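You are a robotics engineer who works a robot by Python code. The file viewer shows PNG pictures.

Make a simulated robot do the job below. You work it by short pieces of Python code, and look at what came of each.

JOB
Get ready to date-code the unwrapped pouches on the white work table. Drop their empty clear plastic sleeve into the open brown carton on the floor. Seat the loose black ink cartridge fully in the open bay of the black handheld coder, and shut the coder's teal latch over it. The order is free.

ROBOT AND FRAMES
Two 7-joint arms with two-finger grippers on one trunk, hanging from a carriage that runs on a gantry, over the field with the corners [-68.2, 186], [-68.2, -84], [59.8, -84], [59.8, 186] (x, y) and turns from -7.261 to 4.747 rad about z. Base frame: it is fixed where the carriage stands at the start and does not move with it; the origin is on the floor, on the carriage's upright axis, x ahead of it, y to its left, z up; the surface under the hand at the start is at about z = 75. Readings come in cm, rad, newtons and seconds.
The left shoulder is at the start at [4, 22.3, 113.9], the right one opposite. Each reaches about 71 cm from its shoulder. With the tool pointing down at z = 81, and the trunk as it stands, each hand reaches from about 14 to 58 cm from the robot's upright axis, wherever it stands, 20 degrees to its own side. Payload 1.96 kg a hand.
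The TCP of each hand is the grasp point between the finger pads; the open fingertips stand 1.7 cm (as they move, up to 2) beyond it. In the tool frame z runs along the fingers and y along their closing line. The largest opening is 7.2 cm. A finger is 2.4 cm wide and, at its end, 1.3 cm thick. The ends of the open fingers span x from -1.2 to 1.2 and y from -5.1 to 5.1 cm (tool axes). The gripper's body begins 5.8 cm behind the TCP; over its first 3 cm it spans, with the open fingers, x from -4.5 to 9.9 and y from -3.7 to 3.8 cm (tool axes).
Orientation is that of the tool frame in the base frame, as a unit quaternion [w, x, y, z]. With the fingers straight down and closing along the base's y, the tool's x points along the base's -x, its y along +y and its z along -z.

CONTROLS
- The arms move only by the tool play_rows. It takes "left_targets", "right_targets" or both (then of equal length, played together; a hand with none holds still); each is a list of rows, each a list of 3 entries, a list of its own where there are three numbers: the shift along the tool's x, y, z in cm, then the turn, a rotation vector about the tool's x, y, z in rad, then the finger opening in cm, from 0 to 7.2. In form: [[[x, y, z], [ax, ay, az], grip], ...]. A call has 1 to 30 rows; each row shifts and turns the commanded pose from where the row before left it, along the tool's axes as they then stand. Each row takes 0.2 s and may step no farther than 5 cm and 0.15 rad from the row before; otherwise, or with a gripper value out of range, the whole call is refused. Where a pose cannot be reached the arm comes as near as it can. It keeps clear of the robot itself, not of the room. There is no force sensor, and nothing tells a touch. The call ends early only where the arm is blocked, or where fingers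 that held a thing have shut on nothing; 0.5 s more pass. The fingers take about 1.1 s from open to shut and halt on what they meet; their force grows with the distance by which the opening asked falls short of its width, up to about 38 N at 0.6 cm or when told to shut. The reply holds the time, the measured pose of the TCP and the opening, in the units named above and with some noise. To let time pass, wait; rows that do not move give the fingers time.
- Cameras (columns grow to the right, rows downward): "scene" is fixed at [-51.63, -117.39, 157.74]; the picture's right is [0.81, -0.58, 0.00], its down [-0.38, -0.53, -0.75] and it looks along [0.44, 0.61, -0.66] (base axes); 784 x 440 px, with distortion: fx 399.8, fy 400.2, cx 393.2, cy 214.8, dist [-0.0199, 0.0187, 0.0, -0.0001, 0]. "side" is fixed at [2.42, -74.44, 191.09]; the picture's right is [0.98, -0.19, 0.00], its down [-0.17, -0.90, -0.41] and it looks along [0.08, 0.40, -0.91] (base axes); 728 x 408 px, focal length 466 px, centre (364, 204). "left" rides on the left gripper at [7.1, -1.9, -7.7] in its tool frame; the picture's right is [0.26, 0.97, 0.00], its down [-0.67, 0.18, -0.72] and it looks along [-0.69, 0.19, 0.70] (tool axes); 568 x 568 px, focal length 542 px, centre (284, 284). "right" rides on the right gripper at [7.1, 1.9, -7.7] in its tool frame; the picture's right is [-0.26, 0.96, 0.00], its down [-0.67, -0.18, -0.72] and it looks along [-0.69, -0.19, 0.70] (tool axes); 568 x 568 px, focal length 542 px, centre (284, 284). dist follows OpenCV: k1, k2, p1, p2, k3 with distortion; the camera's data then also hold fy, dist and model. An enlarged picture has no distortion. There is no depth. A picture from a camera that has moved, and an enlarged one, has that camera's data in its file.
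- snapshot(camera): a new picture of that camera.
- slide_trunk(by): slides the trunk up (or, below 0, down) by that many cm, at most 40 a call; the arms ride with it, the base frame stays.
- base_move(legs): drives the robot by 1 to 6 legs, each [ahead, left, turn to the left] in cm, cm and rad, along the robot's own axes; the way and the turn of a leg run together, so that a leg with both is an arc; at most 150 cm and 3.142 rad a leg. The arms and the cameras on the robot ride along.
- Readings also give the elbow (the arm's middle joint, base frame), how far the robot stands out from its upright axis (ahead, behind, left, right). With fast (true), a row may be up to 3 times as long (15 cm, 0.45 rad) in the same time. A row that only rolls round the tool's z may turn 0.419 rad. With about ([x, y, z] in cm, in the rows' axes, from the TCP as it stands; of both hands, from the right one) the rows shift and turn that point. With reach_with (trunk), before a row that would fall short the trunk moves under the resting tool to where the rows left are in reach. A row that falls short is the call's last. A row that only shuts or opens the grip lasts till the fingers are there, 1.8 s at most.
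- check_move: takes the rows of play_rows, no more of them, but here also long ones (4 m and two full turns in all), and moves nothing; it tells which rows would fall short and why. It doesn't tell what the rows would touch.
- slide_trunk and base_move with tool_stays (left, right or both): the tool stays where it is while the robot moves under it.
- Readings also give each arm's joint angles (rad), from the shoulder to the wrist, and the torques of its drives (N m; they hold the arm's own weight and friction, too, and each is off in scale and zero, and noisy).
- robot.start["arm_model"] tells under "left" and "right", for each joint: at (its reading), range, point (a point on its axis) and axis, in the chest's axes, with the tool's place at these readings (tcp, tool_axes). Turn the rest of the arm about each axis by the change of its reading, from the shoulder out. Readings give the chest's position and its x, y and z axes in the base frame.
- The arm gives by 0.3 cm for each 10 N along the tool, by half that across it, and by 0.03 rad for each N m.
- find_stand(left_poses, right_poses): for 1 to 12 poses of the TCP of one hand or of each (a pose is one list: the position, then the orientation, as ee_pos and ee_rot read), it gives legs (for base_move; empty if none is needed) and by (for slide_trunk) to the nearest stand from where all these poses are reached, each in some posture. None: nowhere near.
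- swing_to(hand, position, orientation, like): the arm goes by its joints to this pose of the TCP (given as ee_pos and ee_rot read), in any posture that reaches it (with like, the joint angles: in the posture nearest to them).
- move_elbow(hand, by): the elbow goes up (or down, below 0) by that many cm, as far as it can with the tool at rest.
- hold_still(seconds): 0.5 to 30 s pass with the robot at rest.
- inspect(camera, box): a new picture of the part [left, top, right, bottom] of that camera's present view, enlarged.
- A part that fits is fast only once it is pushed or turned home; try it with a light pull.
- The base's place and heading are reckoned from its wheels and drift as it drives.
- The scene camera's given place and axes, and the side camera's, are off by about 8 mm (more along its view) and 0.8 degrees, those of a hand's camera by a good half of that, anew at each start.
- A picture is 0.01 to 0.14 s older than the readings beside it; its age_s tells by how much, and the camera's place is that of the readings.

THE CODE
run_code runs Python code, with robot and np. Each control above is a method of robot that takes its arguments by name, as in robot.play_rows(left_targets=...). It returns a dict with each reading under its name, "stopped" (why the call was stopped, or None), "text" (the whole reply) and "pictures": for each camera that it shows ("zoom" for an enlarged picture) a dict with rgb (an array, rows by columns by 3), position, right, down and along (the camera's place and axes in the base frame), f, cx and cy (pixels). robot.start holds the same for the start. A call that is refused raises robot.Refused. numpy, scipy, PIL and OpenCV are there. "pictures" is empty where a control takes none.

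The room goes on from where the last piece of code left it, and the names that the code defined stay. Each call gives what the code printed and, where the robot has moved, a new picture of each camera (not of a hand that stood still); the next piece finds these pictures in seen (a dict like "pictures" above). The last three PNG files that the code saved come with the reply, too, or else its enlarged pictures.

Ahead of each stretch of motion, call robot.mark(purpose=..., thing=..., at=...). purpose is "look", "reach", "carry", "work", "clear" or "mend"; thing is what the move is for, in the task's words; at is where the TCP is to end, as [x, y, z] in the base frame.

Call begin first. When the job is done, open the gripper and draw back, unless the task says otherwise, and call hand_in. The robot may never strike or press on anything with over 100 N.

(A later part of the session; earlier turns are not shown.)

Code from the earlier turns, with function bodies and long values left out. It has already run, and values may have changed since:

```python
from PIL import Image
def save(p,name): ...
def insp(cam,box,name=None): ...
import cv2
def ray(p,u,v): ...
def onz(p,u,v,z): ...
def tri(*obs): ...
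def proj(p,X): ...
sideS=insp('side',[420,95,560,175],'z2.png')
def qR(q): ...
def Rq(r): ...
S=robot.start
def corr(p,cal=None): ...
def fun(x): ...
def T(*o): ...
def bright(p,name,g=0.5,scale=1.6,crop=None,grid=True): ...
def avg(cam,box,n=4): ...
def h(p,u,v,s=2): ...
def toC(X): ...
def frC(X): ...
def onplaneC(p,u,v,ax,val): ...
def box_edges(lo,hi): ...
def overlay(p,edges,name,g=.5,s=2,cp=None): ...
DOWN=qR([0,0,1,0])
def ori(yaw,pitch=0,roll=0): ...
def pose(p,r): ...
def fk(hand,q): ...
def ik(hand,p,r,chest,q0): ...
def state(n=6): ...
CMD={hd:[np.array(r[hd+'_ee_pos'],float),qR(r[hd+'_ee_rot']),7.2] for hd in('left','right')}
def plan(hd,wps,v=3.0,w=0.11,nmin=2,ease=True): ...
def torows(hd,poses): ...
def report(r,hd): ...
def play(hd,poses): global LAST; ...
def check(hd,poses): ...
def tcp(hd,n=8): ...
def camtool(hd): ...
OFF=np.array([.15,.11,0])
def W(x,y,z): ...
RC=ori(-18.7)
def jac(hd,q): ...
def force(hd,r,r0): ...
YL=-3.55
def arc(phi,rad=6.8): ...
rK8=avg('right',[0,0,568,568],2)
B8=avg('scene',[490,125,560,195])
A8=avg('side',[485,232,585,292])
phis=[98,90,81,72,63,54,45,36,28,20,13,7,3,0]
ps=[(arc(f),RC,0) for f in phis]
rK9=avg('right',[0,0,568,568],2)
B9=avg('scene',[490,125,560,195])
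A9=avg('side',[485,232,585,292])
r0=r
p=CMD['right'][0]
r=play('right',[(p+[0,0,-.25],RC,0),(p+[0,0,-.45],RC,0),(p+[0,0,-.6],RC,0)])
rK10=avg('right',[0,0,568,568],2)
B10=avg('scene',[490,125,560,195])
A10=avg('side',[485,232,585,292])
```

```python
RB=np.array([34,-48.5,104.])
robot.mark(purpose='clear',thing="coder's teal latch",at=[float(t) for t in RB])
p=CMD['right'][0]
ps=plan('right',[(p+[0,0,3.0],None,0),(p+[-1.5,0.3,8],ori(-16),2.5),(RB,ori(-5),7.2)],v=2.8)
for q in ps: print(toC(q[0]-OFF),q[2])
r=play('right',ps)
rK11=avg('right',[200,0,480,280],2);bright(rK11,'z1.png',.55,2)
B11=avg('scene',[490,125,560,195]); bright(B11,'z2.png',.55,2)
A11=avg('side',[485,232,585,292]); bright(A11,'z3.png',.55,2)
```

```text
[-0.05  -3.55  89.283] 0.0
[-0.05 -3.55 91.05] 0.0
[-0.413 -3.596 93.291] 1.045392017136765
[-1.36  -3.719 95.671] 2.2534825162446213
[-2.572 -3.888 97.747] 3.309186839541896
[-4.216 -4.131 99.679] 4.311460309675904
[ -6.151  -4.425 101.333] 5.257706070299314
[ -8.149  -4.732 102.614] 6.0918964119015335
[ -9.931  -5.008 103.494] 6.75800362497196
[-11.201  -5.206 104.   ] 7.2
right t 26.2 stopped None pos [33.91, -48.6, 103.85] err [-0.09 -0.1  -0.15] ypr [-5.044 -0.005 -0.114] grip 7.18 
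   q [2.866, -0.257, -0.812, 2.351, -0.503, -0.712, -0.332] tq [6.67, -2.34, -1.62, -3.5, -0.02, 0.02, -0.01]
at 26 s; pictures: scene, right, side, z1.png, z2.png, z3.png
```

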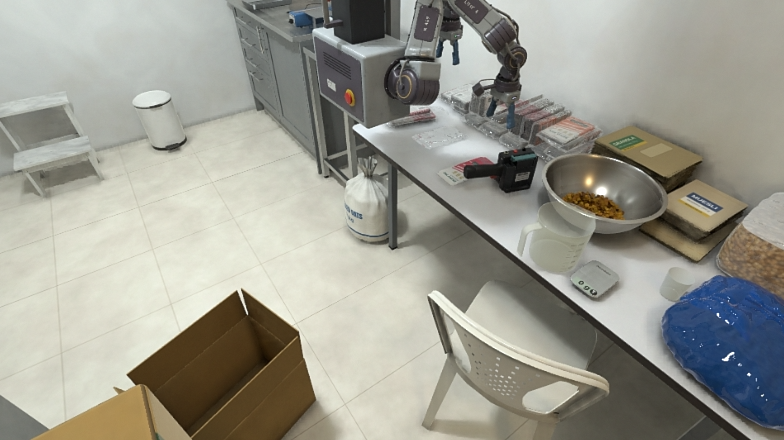

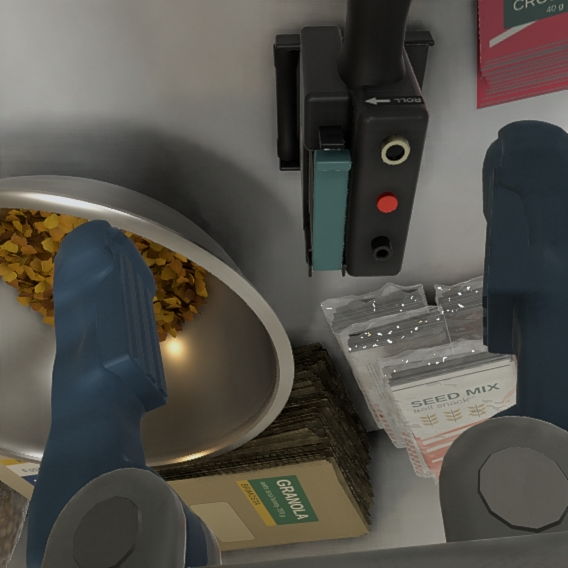

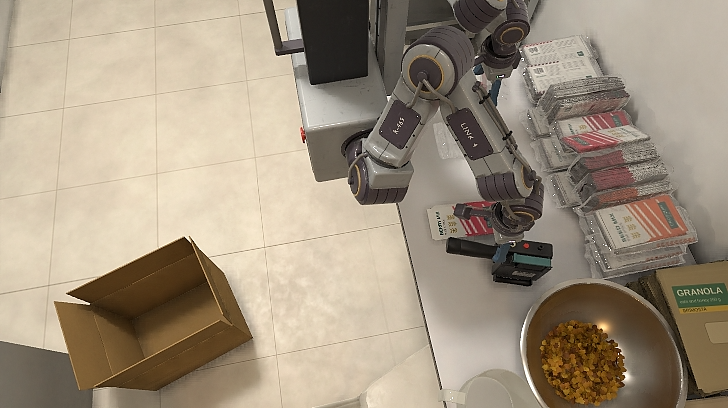

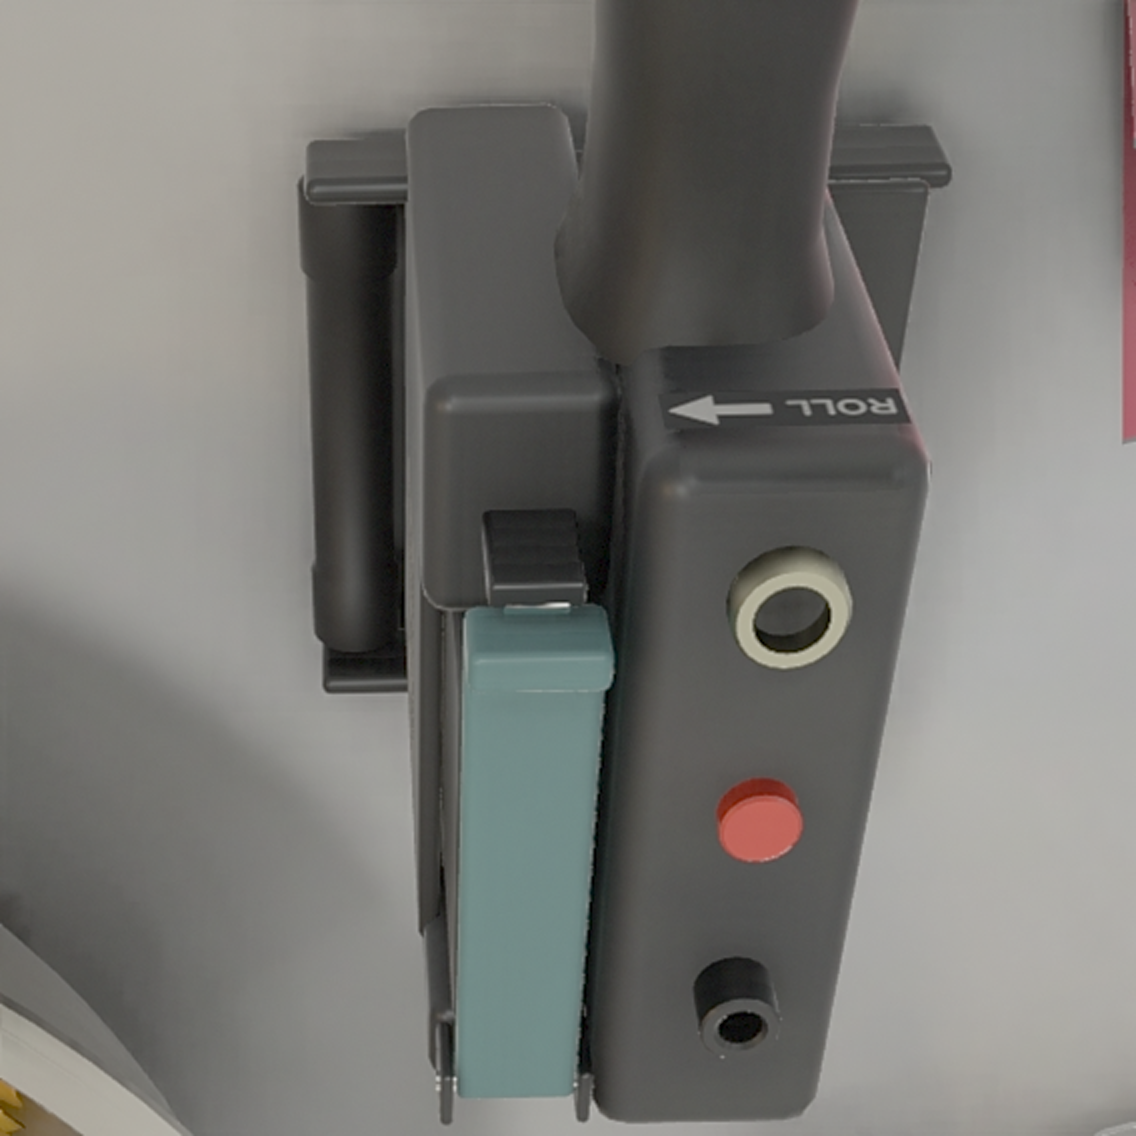

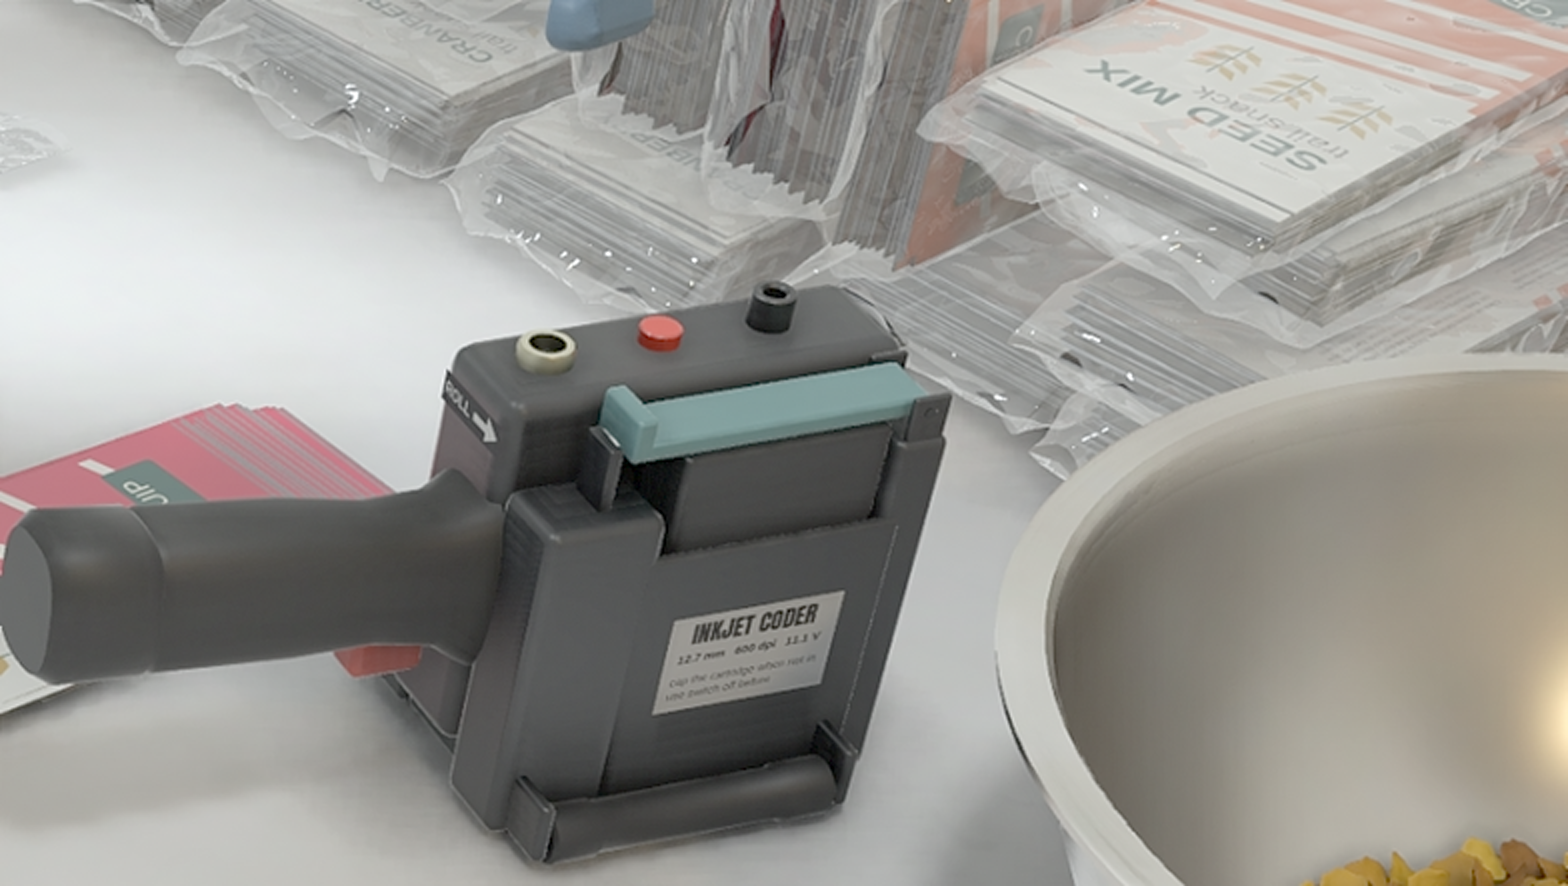

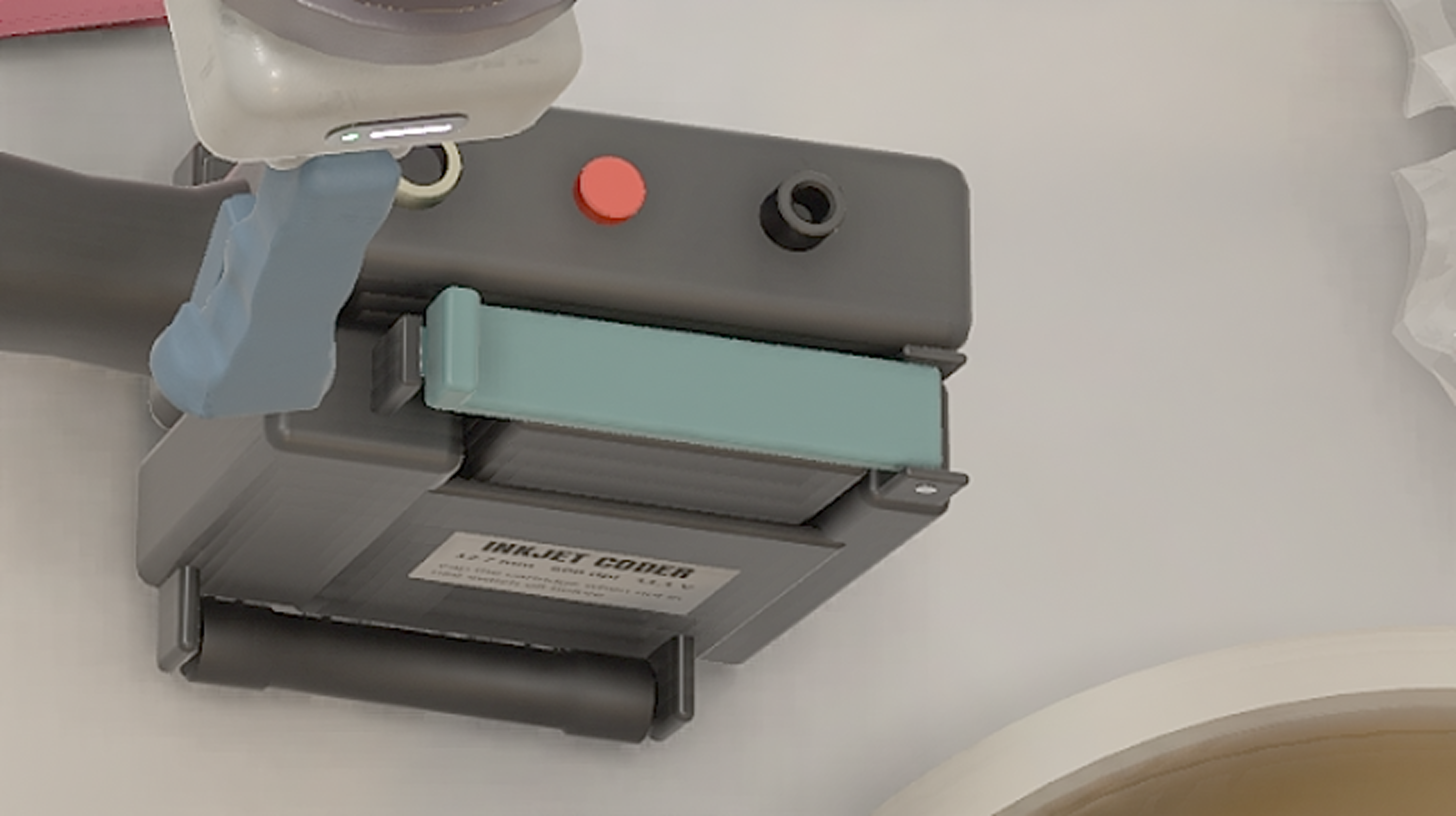

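```python
print('latch top far edge',onplaneC(*h(B11,650,402),1,-2.2),onplaneC(*h(B11,896,364),1,-2.2))
print('latch low near edge',onplaneC(*h(B11,640,461),1,-3.95),onplaneC(*h(B11,905,417),1,-3.95))
print('wall top',onplaneC(*h(B11,668,555),1,-4.2),onplaneC(*h(B11,878,519),1,-4.2))
def contrast(p,name,s=2,lo=1,hi=99):
    a=np.asarray(p['rgb']).astype(float);l,hh=np.percentile(a,[lo,hi])
    im=np.clip((a-l)/(hh-l)*255,0,255).astype(np.uint8)
    Image.fromarray(cv2.resize(im,None,fx=s,fy=s,interpolation=cv2.INTER_CUBIC)).save(name)
sS=avg('scene',[408,120,470,154],6);contrast(sS,'z1.png',2,8,99.9)
aS=avg('side',[420,115,510,165],4);contrast(aS,'z2.png',2,40,99.9)
lS=avg('left',[230,0,480,200],4);contrast(lS,'z3.png',2,10,99.9)
```

```text
latch top far edge [-1.409 -2.2   86.912] [ 5.782 -2.2   86.773]
latch low near edge [-2.564 -3.95  86.419] [ 5.096 -3.95  86.345]
wall top [-1.253 -4.2   83.446] [ 4.904 -4.2   83.391]
at 26 s; pictures: z1.png, z2.png, z3.png
```

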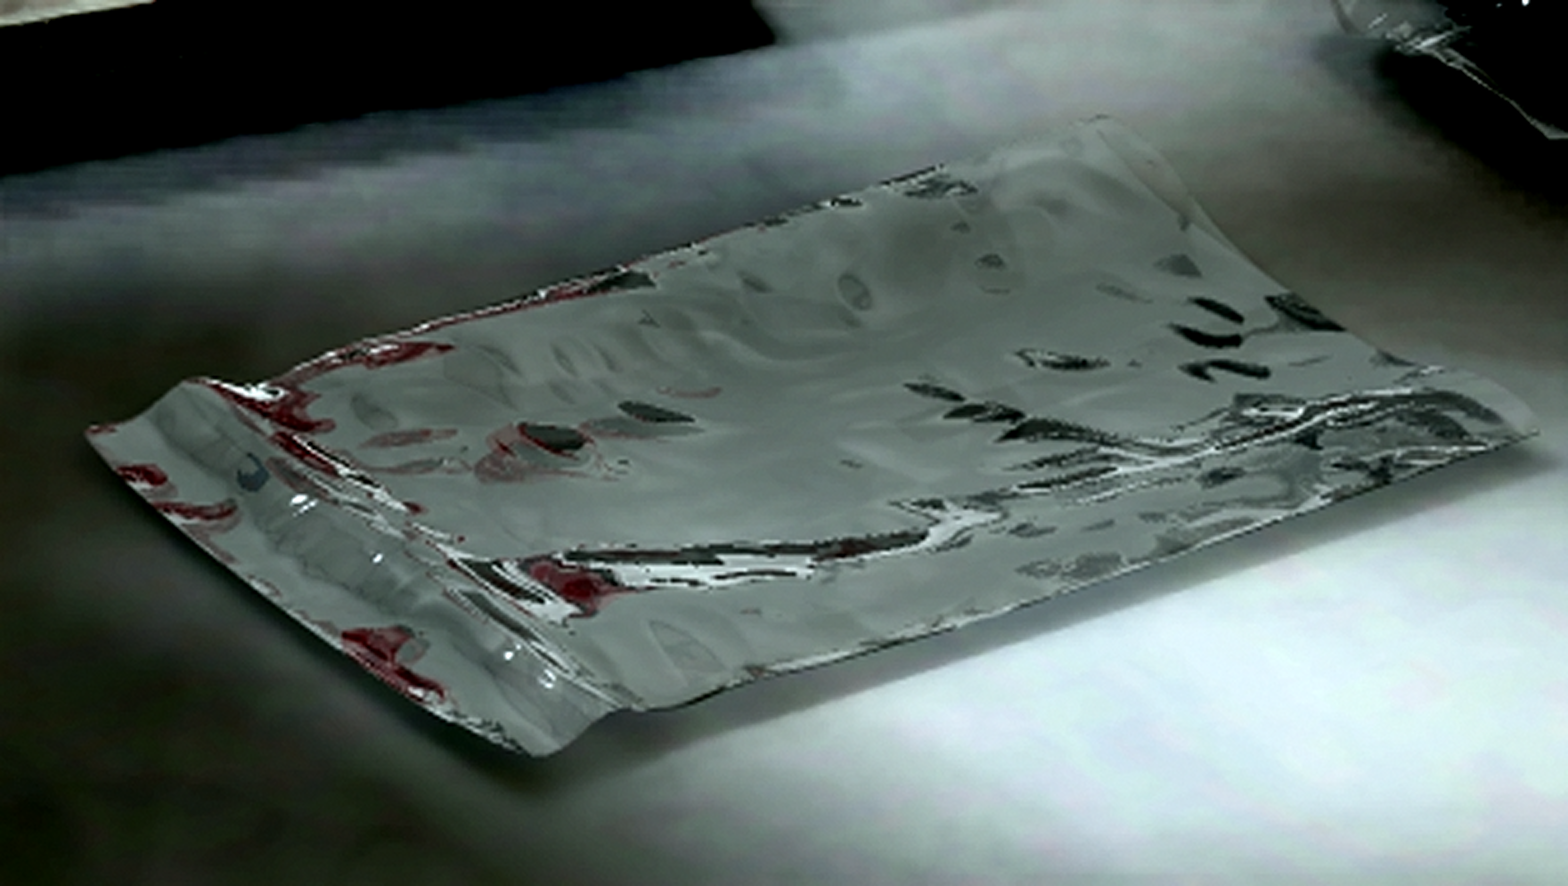

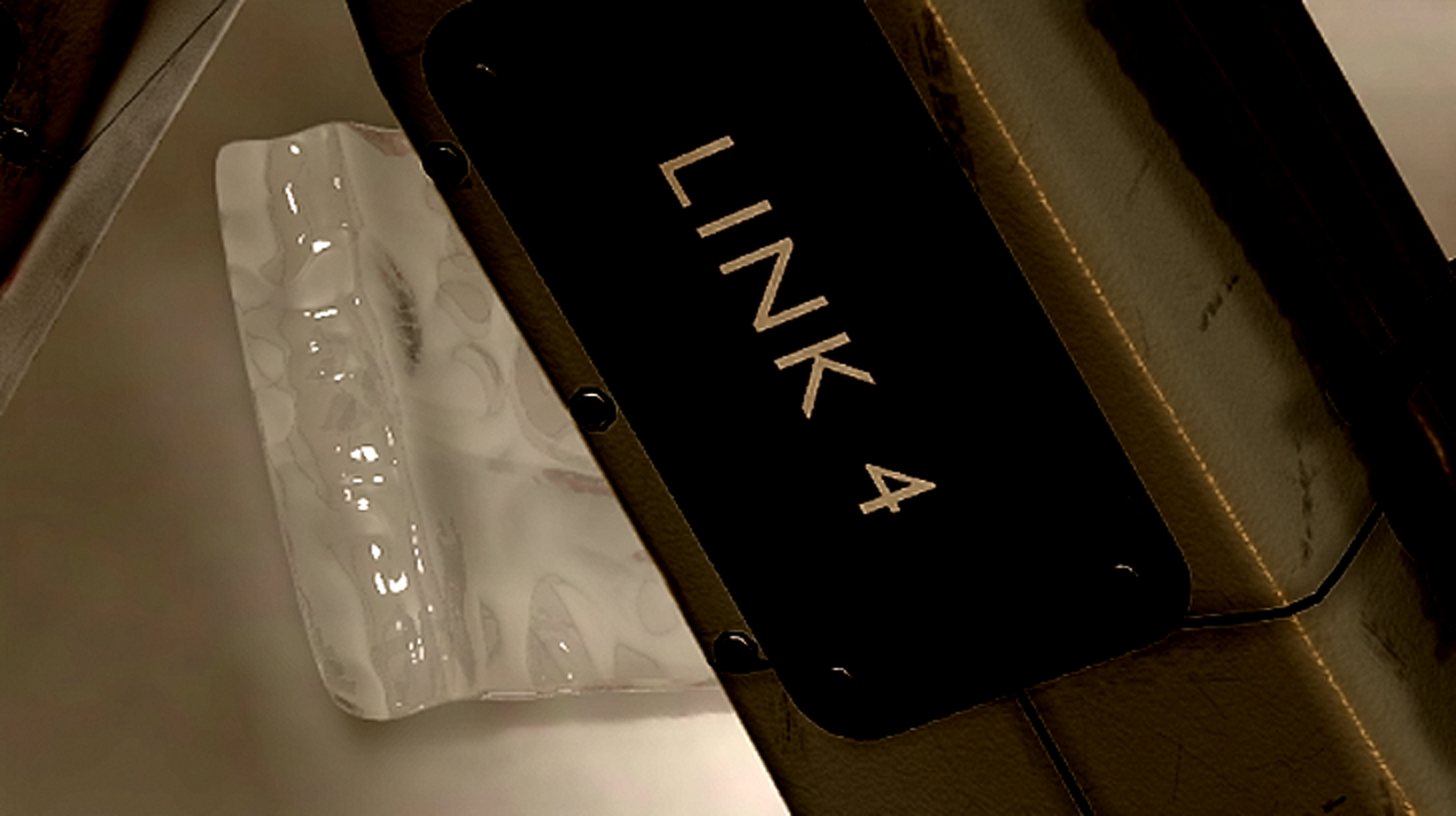

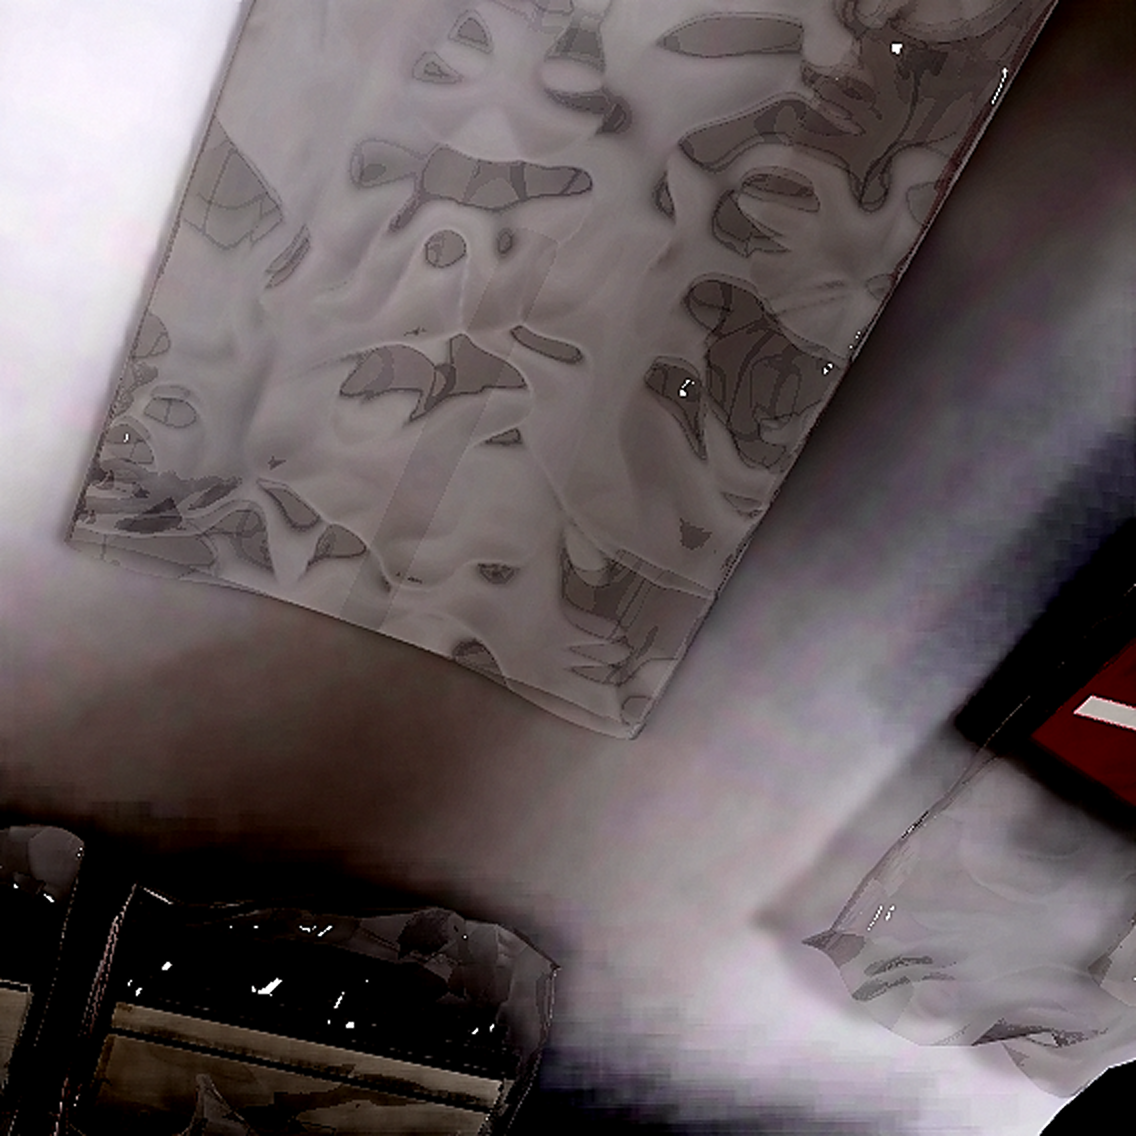

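```python
for n,a,b in[('corner+y',(219,146),(86,430)),('ridge+y',(338,122),(194,379)),('corner-y',(345,711),(528,753)),('corner-y2',(385,720),(552,755)),('ridge-y',(455,699),(612,712)),('valley+y',(398,130),(268,385))]:
    print(n,*T(h(aS,*a),h(sS,*b)))
print('far-y',*T(h(lS,66,542),h(sS,1541,428),(sideS,469,296)))
print('far+y',*T(h(lS,634,738),h(sS,1104,116),(sideS,423,115)))
# edge profiles, taking each edge as straight in plan
def prof(p,pts,a,b):
    a=np.array(a,float);b=np.array(b,float);n=np.array([-(b-a)[1],(b-a)[0],0]);out=[]
    for u,v in pts:
        o,d=ray(corr(p),u/2,v/2);t=(np.r_[a,0]-o)@n/(d@n);print('   ',o+t*d)
print('+y edge');prof(sS,[(86,430),(130,421),(165,398),(194,379),(230,381),(268,385),(320,355),(400,332),(600,272),(800,207),(950,163),(1050,128),(1104,116)],(36.3,-3.65),(56.75,-4.94))
print('-y edge');prof(sS,[(545,757),(580,738),(612,712),(660,710),(720,692),(760,677),(950,627),(1100,583),(1300,512),(1541,430)],(36.1,-15.7),(55.64,-16.89))
print('far edge');prof(sS,[(1104,116),(1160,160),(1200,215),(1280,290),(1380,355),(1440,368),(1490,380),(1541,428)],(56.75,-4.94),(55.64,-16.89))
print('near edge');prof(sS,[(86,430),(150,505),(250,590),(350,660),(450,718),(528,753)],(36.3,-3.65),(35.7,-15.5))
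```

```text
corner+y [36.584 -3.264 75.599] [0.047 0.047]
ridge+y [38.746 -3.302 75.836] [0.037 0.037]
corner-y [ 35.929 -15.204  75.801] [0.183 0.183]
corner-y2 [ 36.563 -15.247  75.521] [0.04 0.04]
ridge-y [ 37.761 -15.225  75.849] [0.025 0.025]
valley+y [39.951 -3.544 75.48 ] [0.149 0.149]
far-y [ 55.52  -17.05   75.869] [0.083 0.064 0.093]
far+y [56.663 -5.08  75.844] [0.053 0.049 0.099]
+y edge
    [36.341 -3.653 75.845]
    [37.189 -3.706 75.754]
    [37.856 -3.748 75.974]
    [38.41  -3.783 76.154]
    [39.118 -3.828 75.909]
    [39.87  -3.875 75.612]
    [40.876 -3.939 75.863]
    [42.451 -4.038 75.82 ]
    [46.442 -4.29  75.759]
    [50.503 -4.546 75.791]
    [53.609 -4.742 75.725]
    [55.694 -4.873 75.79 ]
    [56.843 -4.946 75.692]
-y edge
    [ 36.086 -15.699  75.867]
    [ 36.733 -15.739  75.996]
    [ 37.313 -15.774  76.27 ]
    [ 38.237 -15.83   76.01 ]
    [ 39.378 -15.9    75.967]
    [ 40.137 -15.946  75.992]
    [ 43.823 -16.17   75.723]
    [ 46.778 -16.35   75.59 ]
    [ 50.76  -16.593  75.643]
    [ 55.673 -16.892  75.64 ]
far edge
    [56.74  -5.053 75.77 ]
    [56.591 -6.648 75.691]
    [56.48  -7.842 75.229]
    [ 56.27  -10.108  74.915]
    [ 56.02  -12.804  75.016]
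    [ 55.879 -14.312  75.513]
    [ 55.764 -15.555  75.901]
    [ 55.637 -16.919  75.7  ]
near edge
    [36.297 -3.709 75.885]
    [36.203 -5.557 75.421]
    [36.061 -8.367 75.27 ]
    [ 35.923 -11.099  75.382]
    [ 35.789 -13.752  75.697]
    [ 35.687 -15.76   76.109]
at 26 s; pictures: none, as the robot has not moved
```

```python
RL=ori(85.5)
SG=np.array([39.25,-9.4,0])+OFF
robot.mark(purpose='reach',thing='empty clear plastic sleeve',at=[float(SG[0]),float(SG[1]),77.0])
ps=plan('left',[(SG+[0,-.8,86],ori(78),5.0),(SG+[0,0,79.8],RL,4.6)],v=3.0,w=0.115)
for q in ps: print(q[0],(q[1]*DOWN.inv()).as_euler('ZYX',degrees=True)[0])
print(max(np.linalg.norm(x[1]) for x in torows('left',ps)))
ck=robot.check_move(left_targets=torows('left',ps));print(ck['text'])
if 'every row is in reach' in ck['text']:
    r=play('left',ps)
    l1=avg('left',[0,0,568,568],3);bright(l1,'z1.png',1.3,2)
    s1=avg('scene',[395,90,480,160],3);bright(s1,'z2.png',1.2,2)
    a1=avg('side',[420,95,510,165],3);bright(a1,'z3.png',1.2,2)
```

```text
[ 39.127 -17.747 110.961] 2.9748062435547316
[ 39.15  -17.279 110.138] 6.392816277289853
[ 39.177 -16.721 109.071] 10.599597280500152
[ 39.206 -16.096 107.76 ] 15.482467055233412
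[ 39.237 -15.429 106.211] 20.928743263703637
[ 39.267 -14.74  104.438] 26.825743515118994
[ 39.296 -14.048 102.462] 33.0607854968767
[ 39.323 -13.371 100.316] 39.52118712282438
[ 39.347 -12.722  98.04 ] 46.09426666090305
[ 39.366 -12.111  95.68 ] 52.667342803547555
[ 39.381 -11.546  93.289] 59.12773465794608
[ 39.391 -11.034  90.925] 65.36276165571043
[ 39.398 -10.578  88.646] 71.2597434047889
[ 39.4   -10.181  86.511] 76.70599952215234
[39.4   -9.853 84.502] 79.96038388893564
[39.4   -9.606 82.597] 82.25829872019197
[39.4   -9.421 80.988] 84.12535452058773
[39.4  -9.29 79.8 ] 85.5
0.1147219588768472
every row is in reach
left t 30.3 stopped None pos [39.53, -9.22, 79.76] err [ 0.13  0.07 -0.04] ypr [85.38  -0.078  0.084] grip 4.58 
   q [1.717, 0.061, 0.934, 1.787, 0.93, -0.019, 1.592] tq [10.55, 1.17, 4.72, -0.58, -0.04, 0.23, 0.13]
at 30 s; pictures: scene, left, side, z1.png, z2.png, z3.png
```

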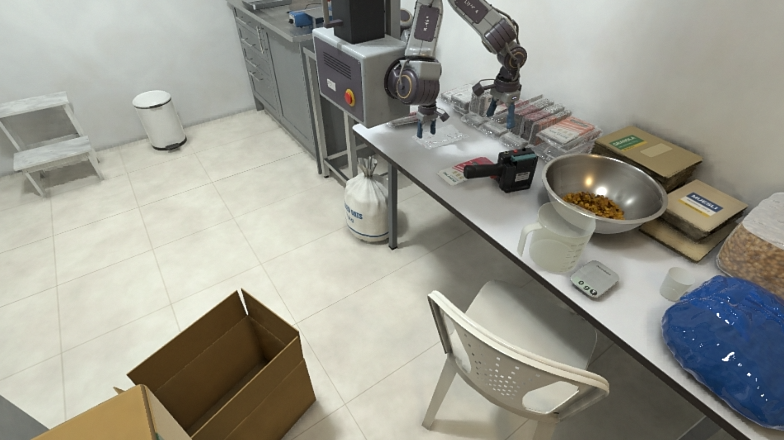

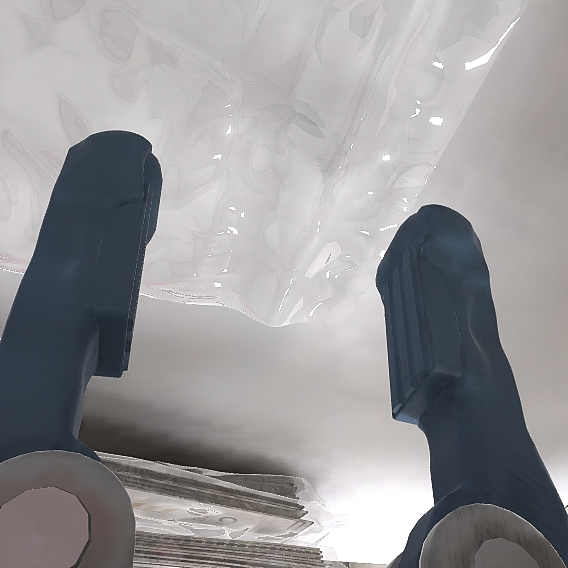

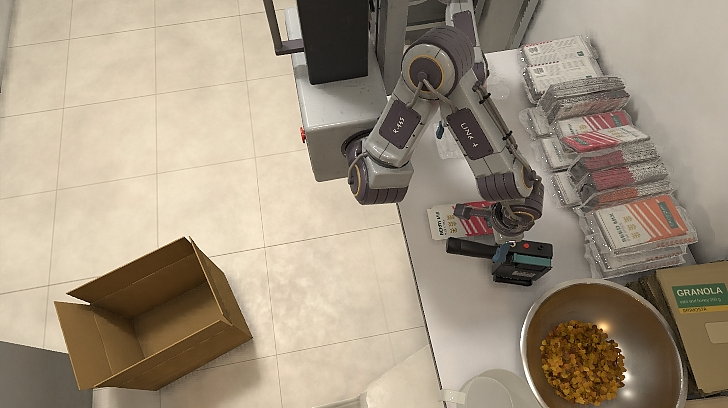

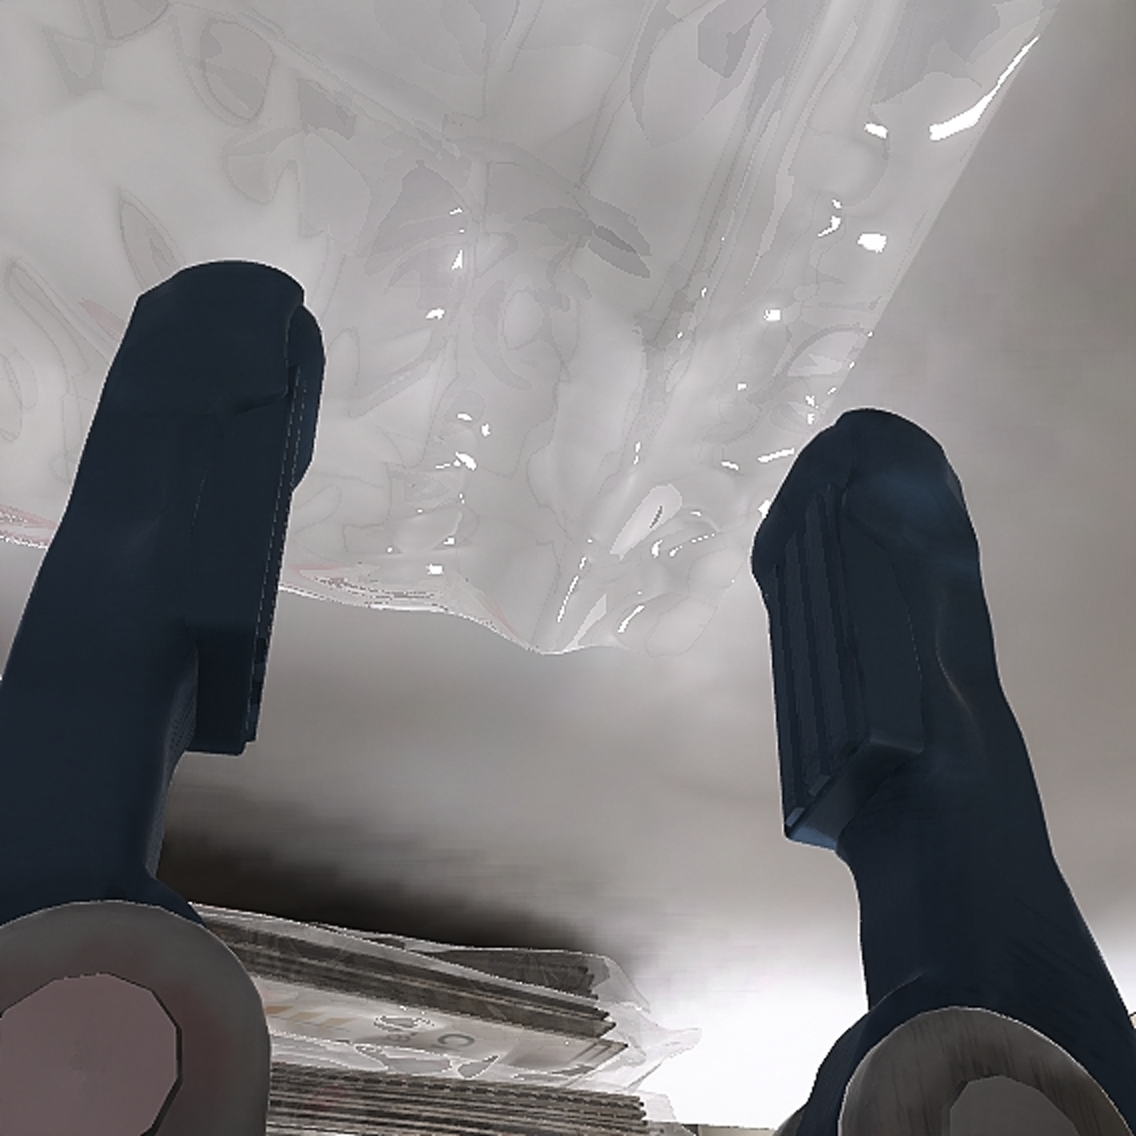

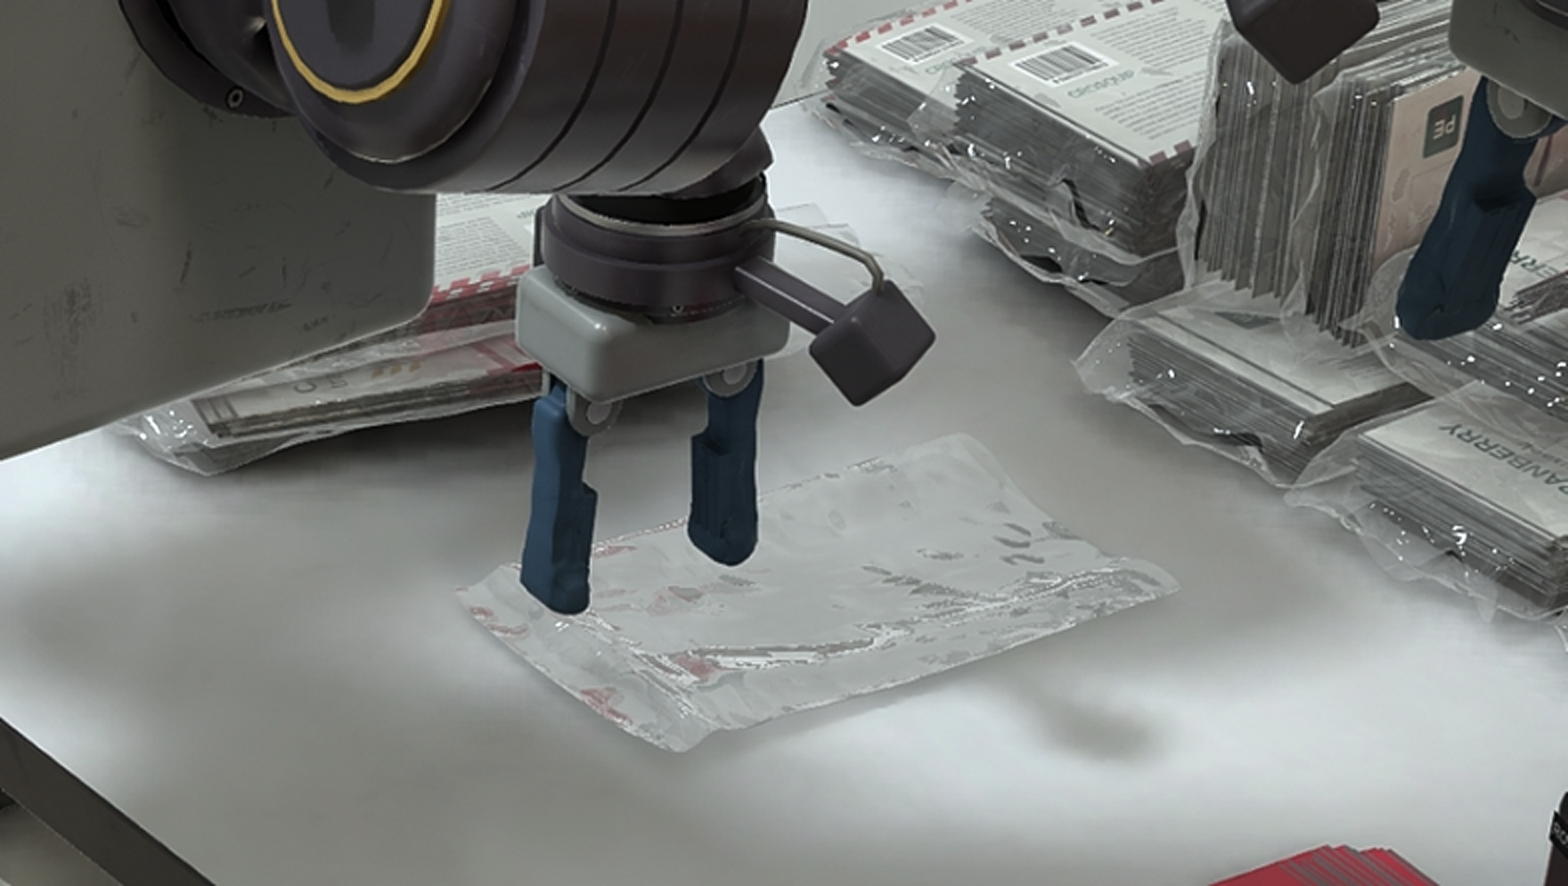

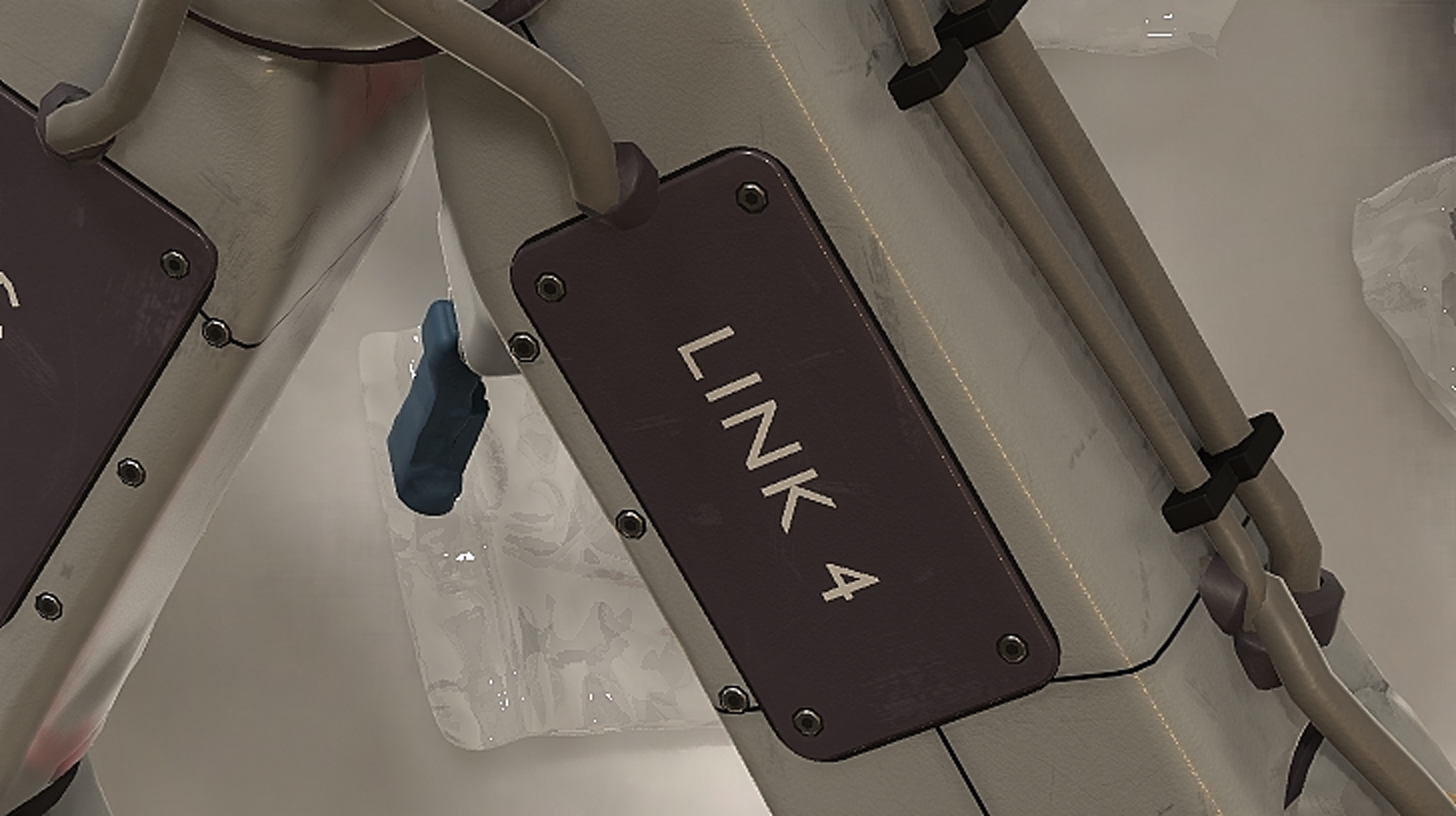

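```python
print('near tip',T(h(a1,436,508),h(s1,570,607)))
print('ridge end',T(h(aS,338,122),h(sS,194,379),h(l1,545,652)),onz(corr(l1),545/2,652/2,75.85))
for uv,z in[((830,0),75.9),((700,290),75.9),((635,455),75.9),((1060,0),75.4),((940,205),75.3),((840,385),75.3)]: print(uv,onz(corr(l1),uv[0]/2,uv[1]/2,z),onz(l1,uv[0]/2,uv[1]/2,z))
tp,tr=tcp('left',1)
for y in(2.95,-2.95):
    for x in(1.0,-1.0):
        X=CMD['left'][0]-OFF+RL.apply([x,y,1.9]);print(X,proj(corr(s1),X)*2,proj(corr(a1),X)*2)
# table edge height
print(T((S['pictures']['side'],367.5,80),(S['pictures']['scene'],354,127)))
```

```text
near tip (array([36.348, -9.766, 78.041]), array([0.101, 0.101]))
ridge end (array([38.728, -3.324, 75.856]), array([0.037, 0.038, 0.009])) [38.719 -3.322 75.85 ]
(830, 0) [ 37.675 -13.181  75.9  ] [ 37.488 -13.233  75.9  ]
(700, 290) [38.053 -9.995 75.9  ] [37.888 -9.814 75.9  ]
(635, 455) [38.237 -7.5   75.9  ] [38.082 -7.132 75.9  ]
(1060, 0) [ 35.329 -13.447  75.4  ] [ 34.991 -13.526  75.4  ]
(940, 205) [ 35.537 -11.191  75.3  ] [ 35.211 -11.115  75.3  ]
(840, 385) [35.763 -8.636 75.3  ] [35.447 -8.38  75.3  ]
tcp [39.46  -9.251 79.84 ] sd [0. 0. 0.] ypr [84.968 -0.14   0.088]
[ 36.231 -10.165  77.9  ] [578.1   618.372] [430.737 523.773]
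[36.388 -8.172 77.9  ] [542.848 590.491] [416.586 453.473]
[ 42.112 -10.628  77.9  ] [734.585 569.676] [671.037 501.212]
[42.269 -8.635 77.9  ] [698.55  542.584] [655.465 431.183]
(array([20.338, 14.848, 76.968]), array([0.005, 0.005]))
at 30 s; pictures: none, as the robot has not moved
```

```python
SG=np.array([39.05,-9.4,0])+OFF
r0=r
r=play('left',[(SG+[.1,0,78.7],RL,4.6),(SG+[0,0,77.8],RL,4.6),(SG+[0,0,77.3],RL,4.6),(SG+[0,0,77.0],RL,4.6)])
print('F',force('left',r,r0))
l2=avg('left',[0,0,568,568],3);bright(l2,'z1.png',1.3,2)
s2=avg('scene',[400,110,470,155],3);bright(s2,'z2.png',1.2,2)
```

```text
left t 31.6 stopped None pos [39.26, -9.32, 77.11] err [ 0.06 -0.03  0.11] ypr [85.38  -0.078  0.084] grip 4.58 
   q [1.648, 0.033, 0.89, 1.724, 0.892, 0.021, 1.567] tq [10.86, 1.48, 4.59, 0.04, -0.01, 0.14, 0.11]
F [-1.283  1.384  2.679]
at 32 s; pictures: scene, left, side, z1.png, z2.png
```

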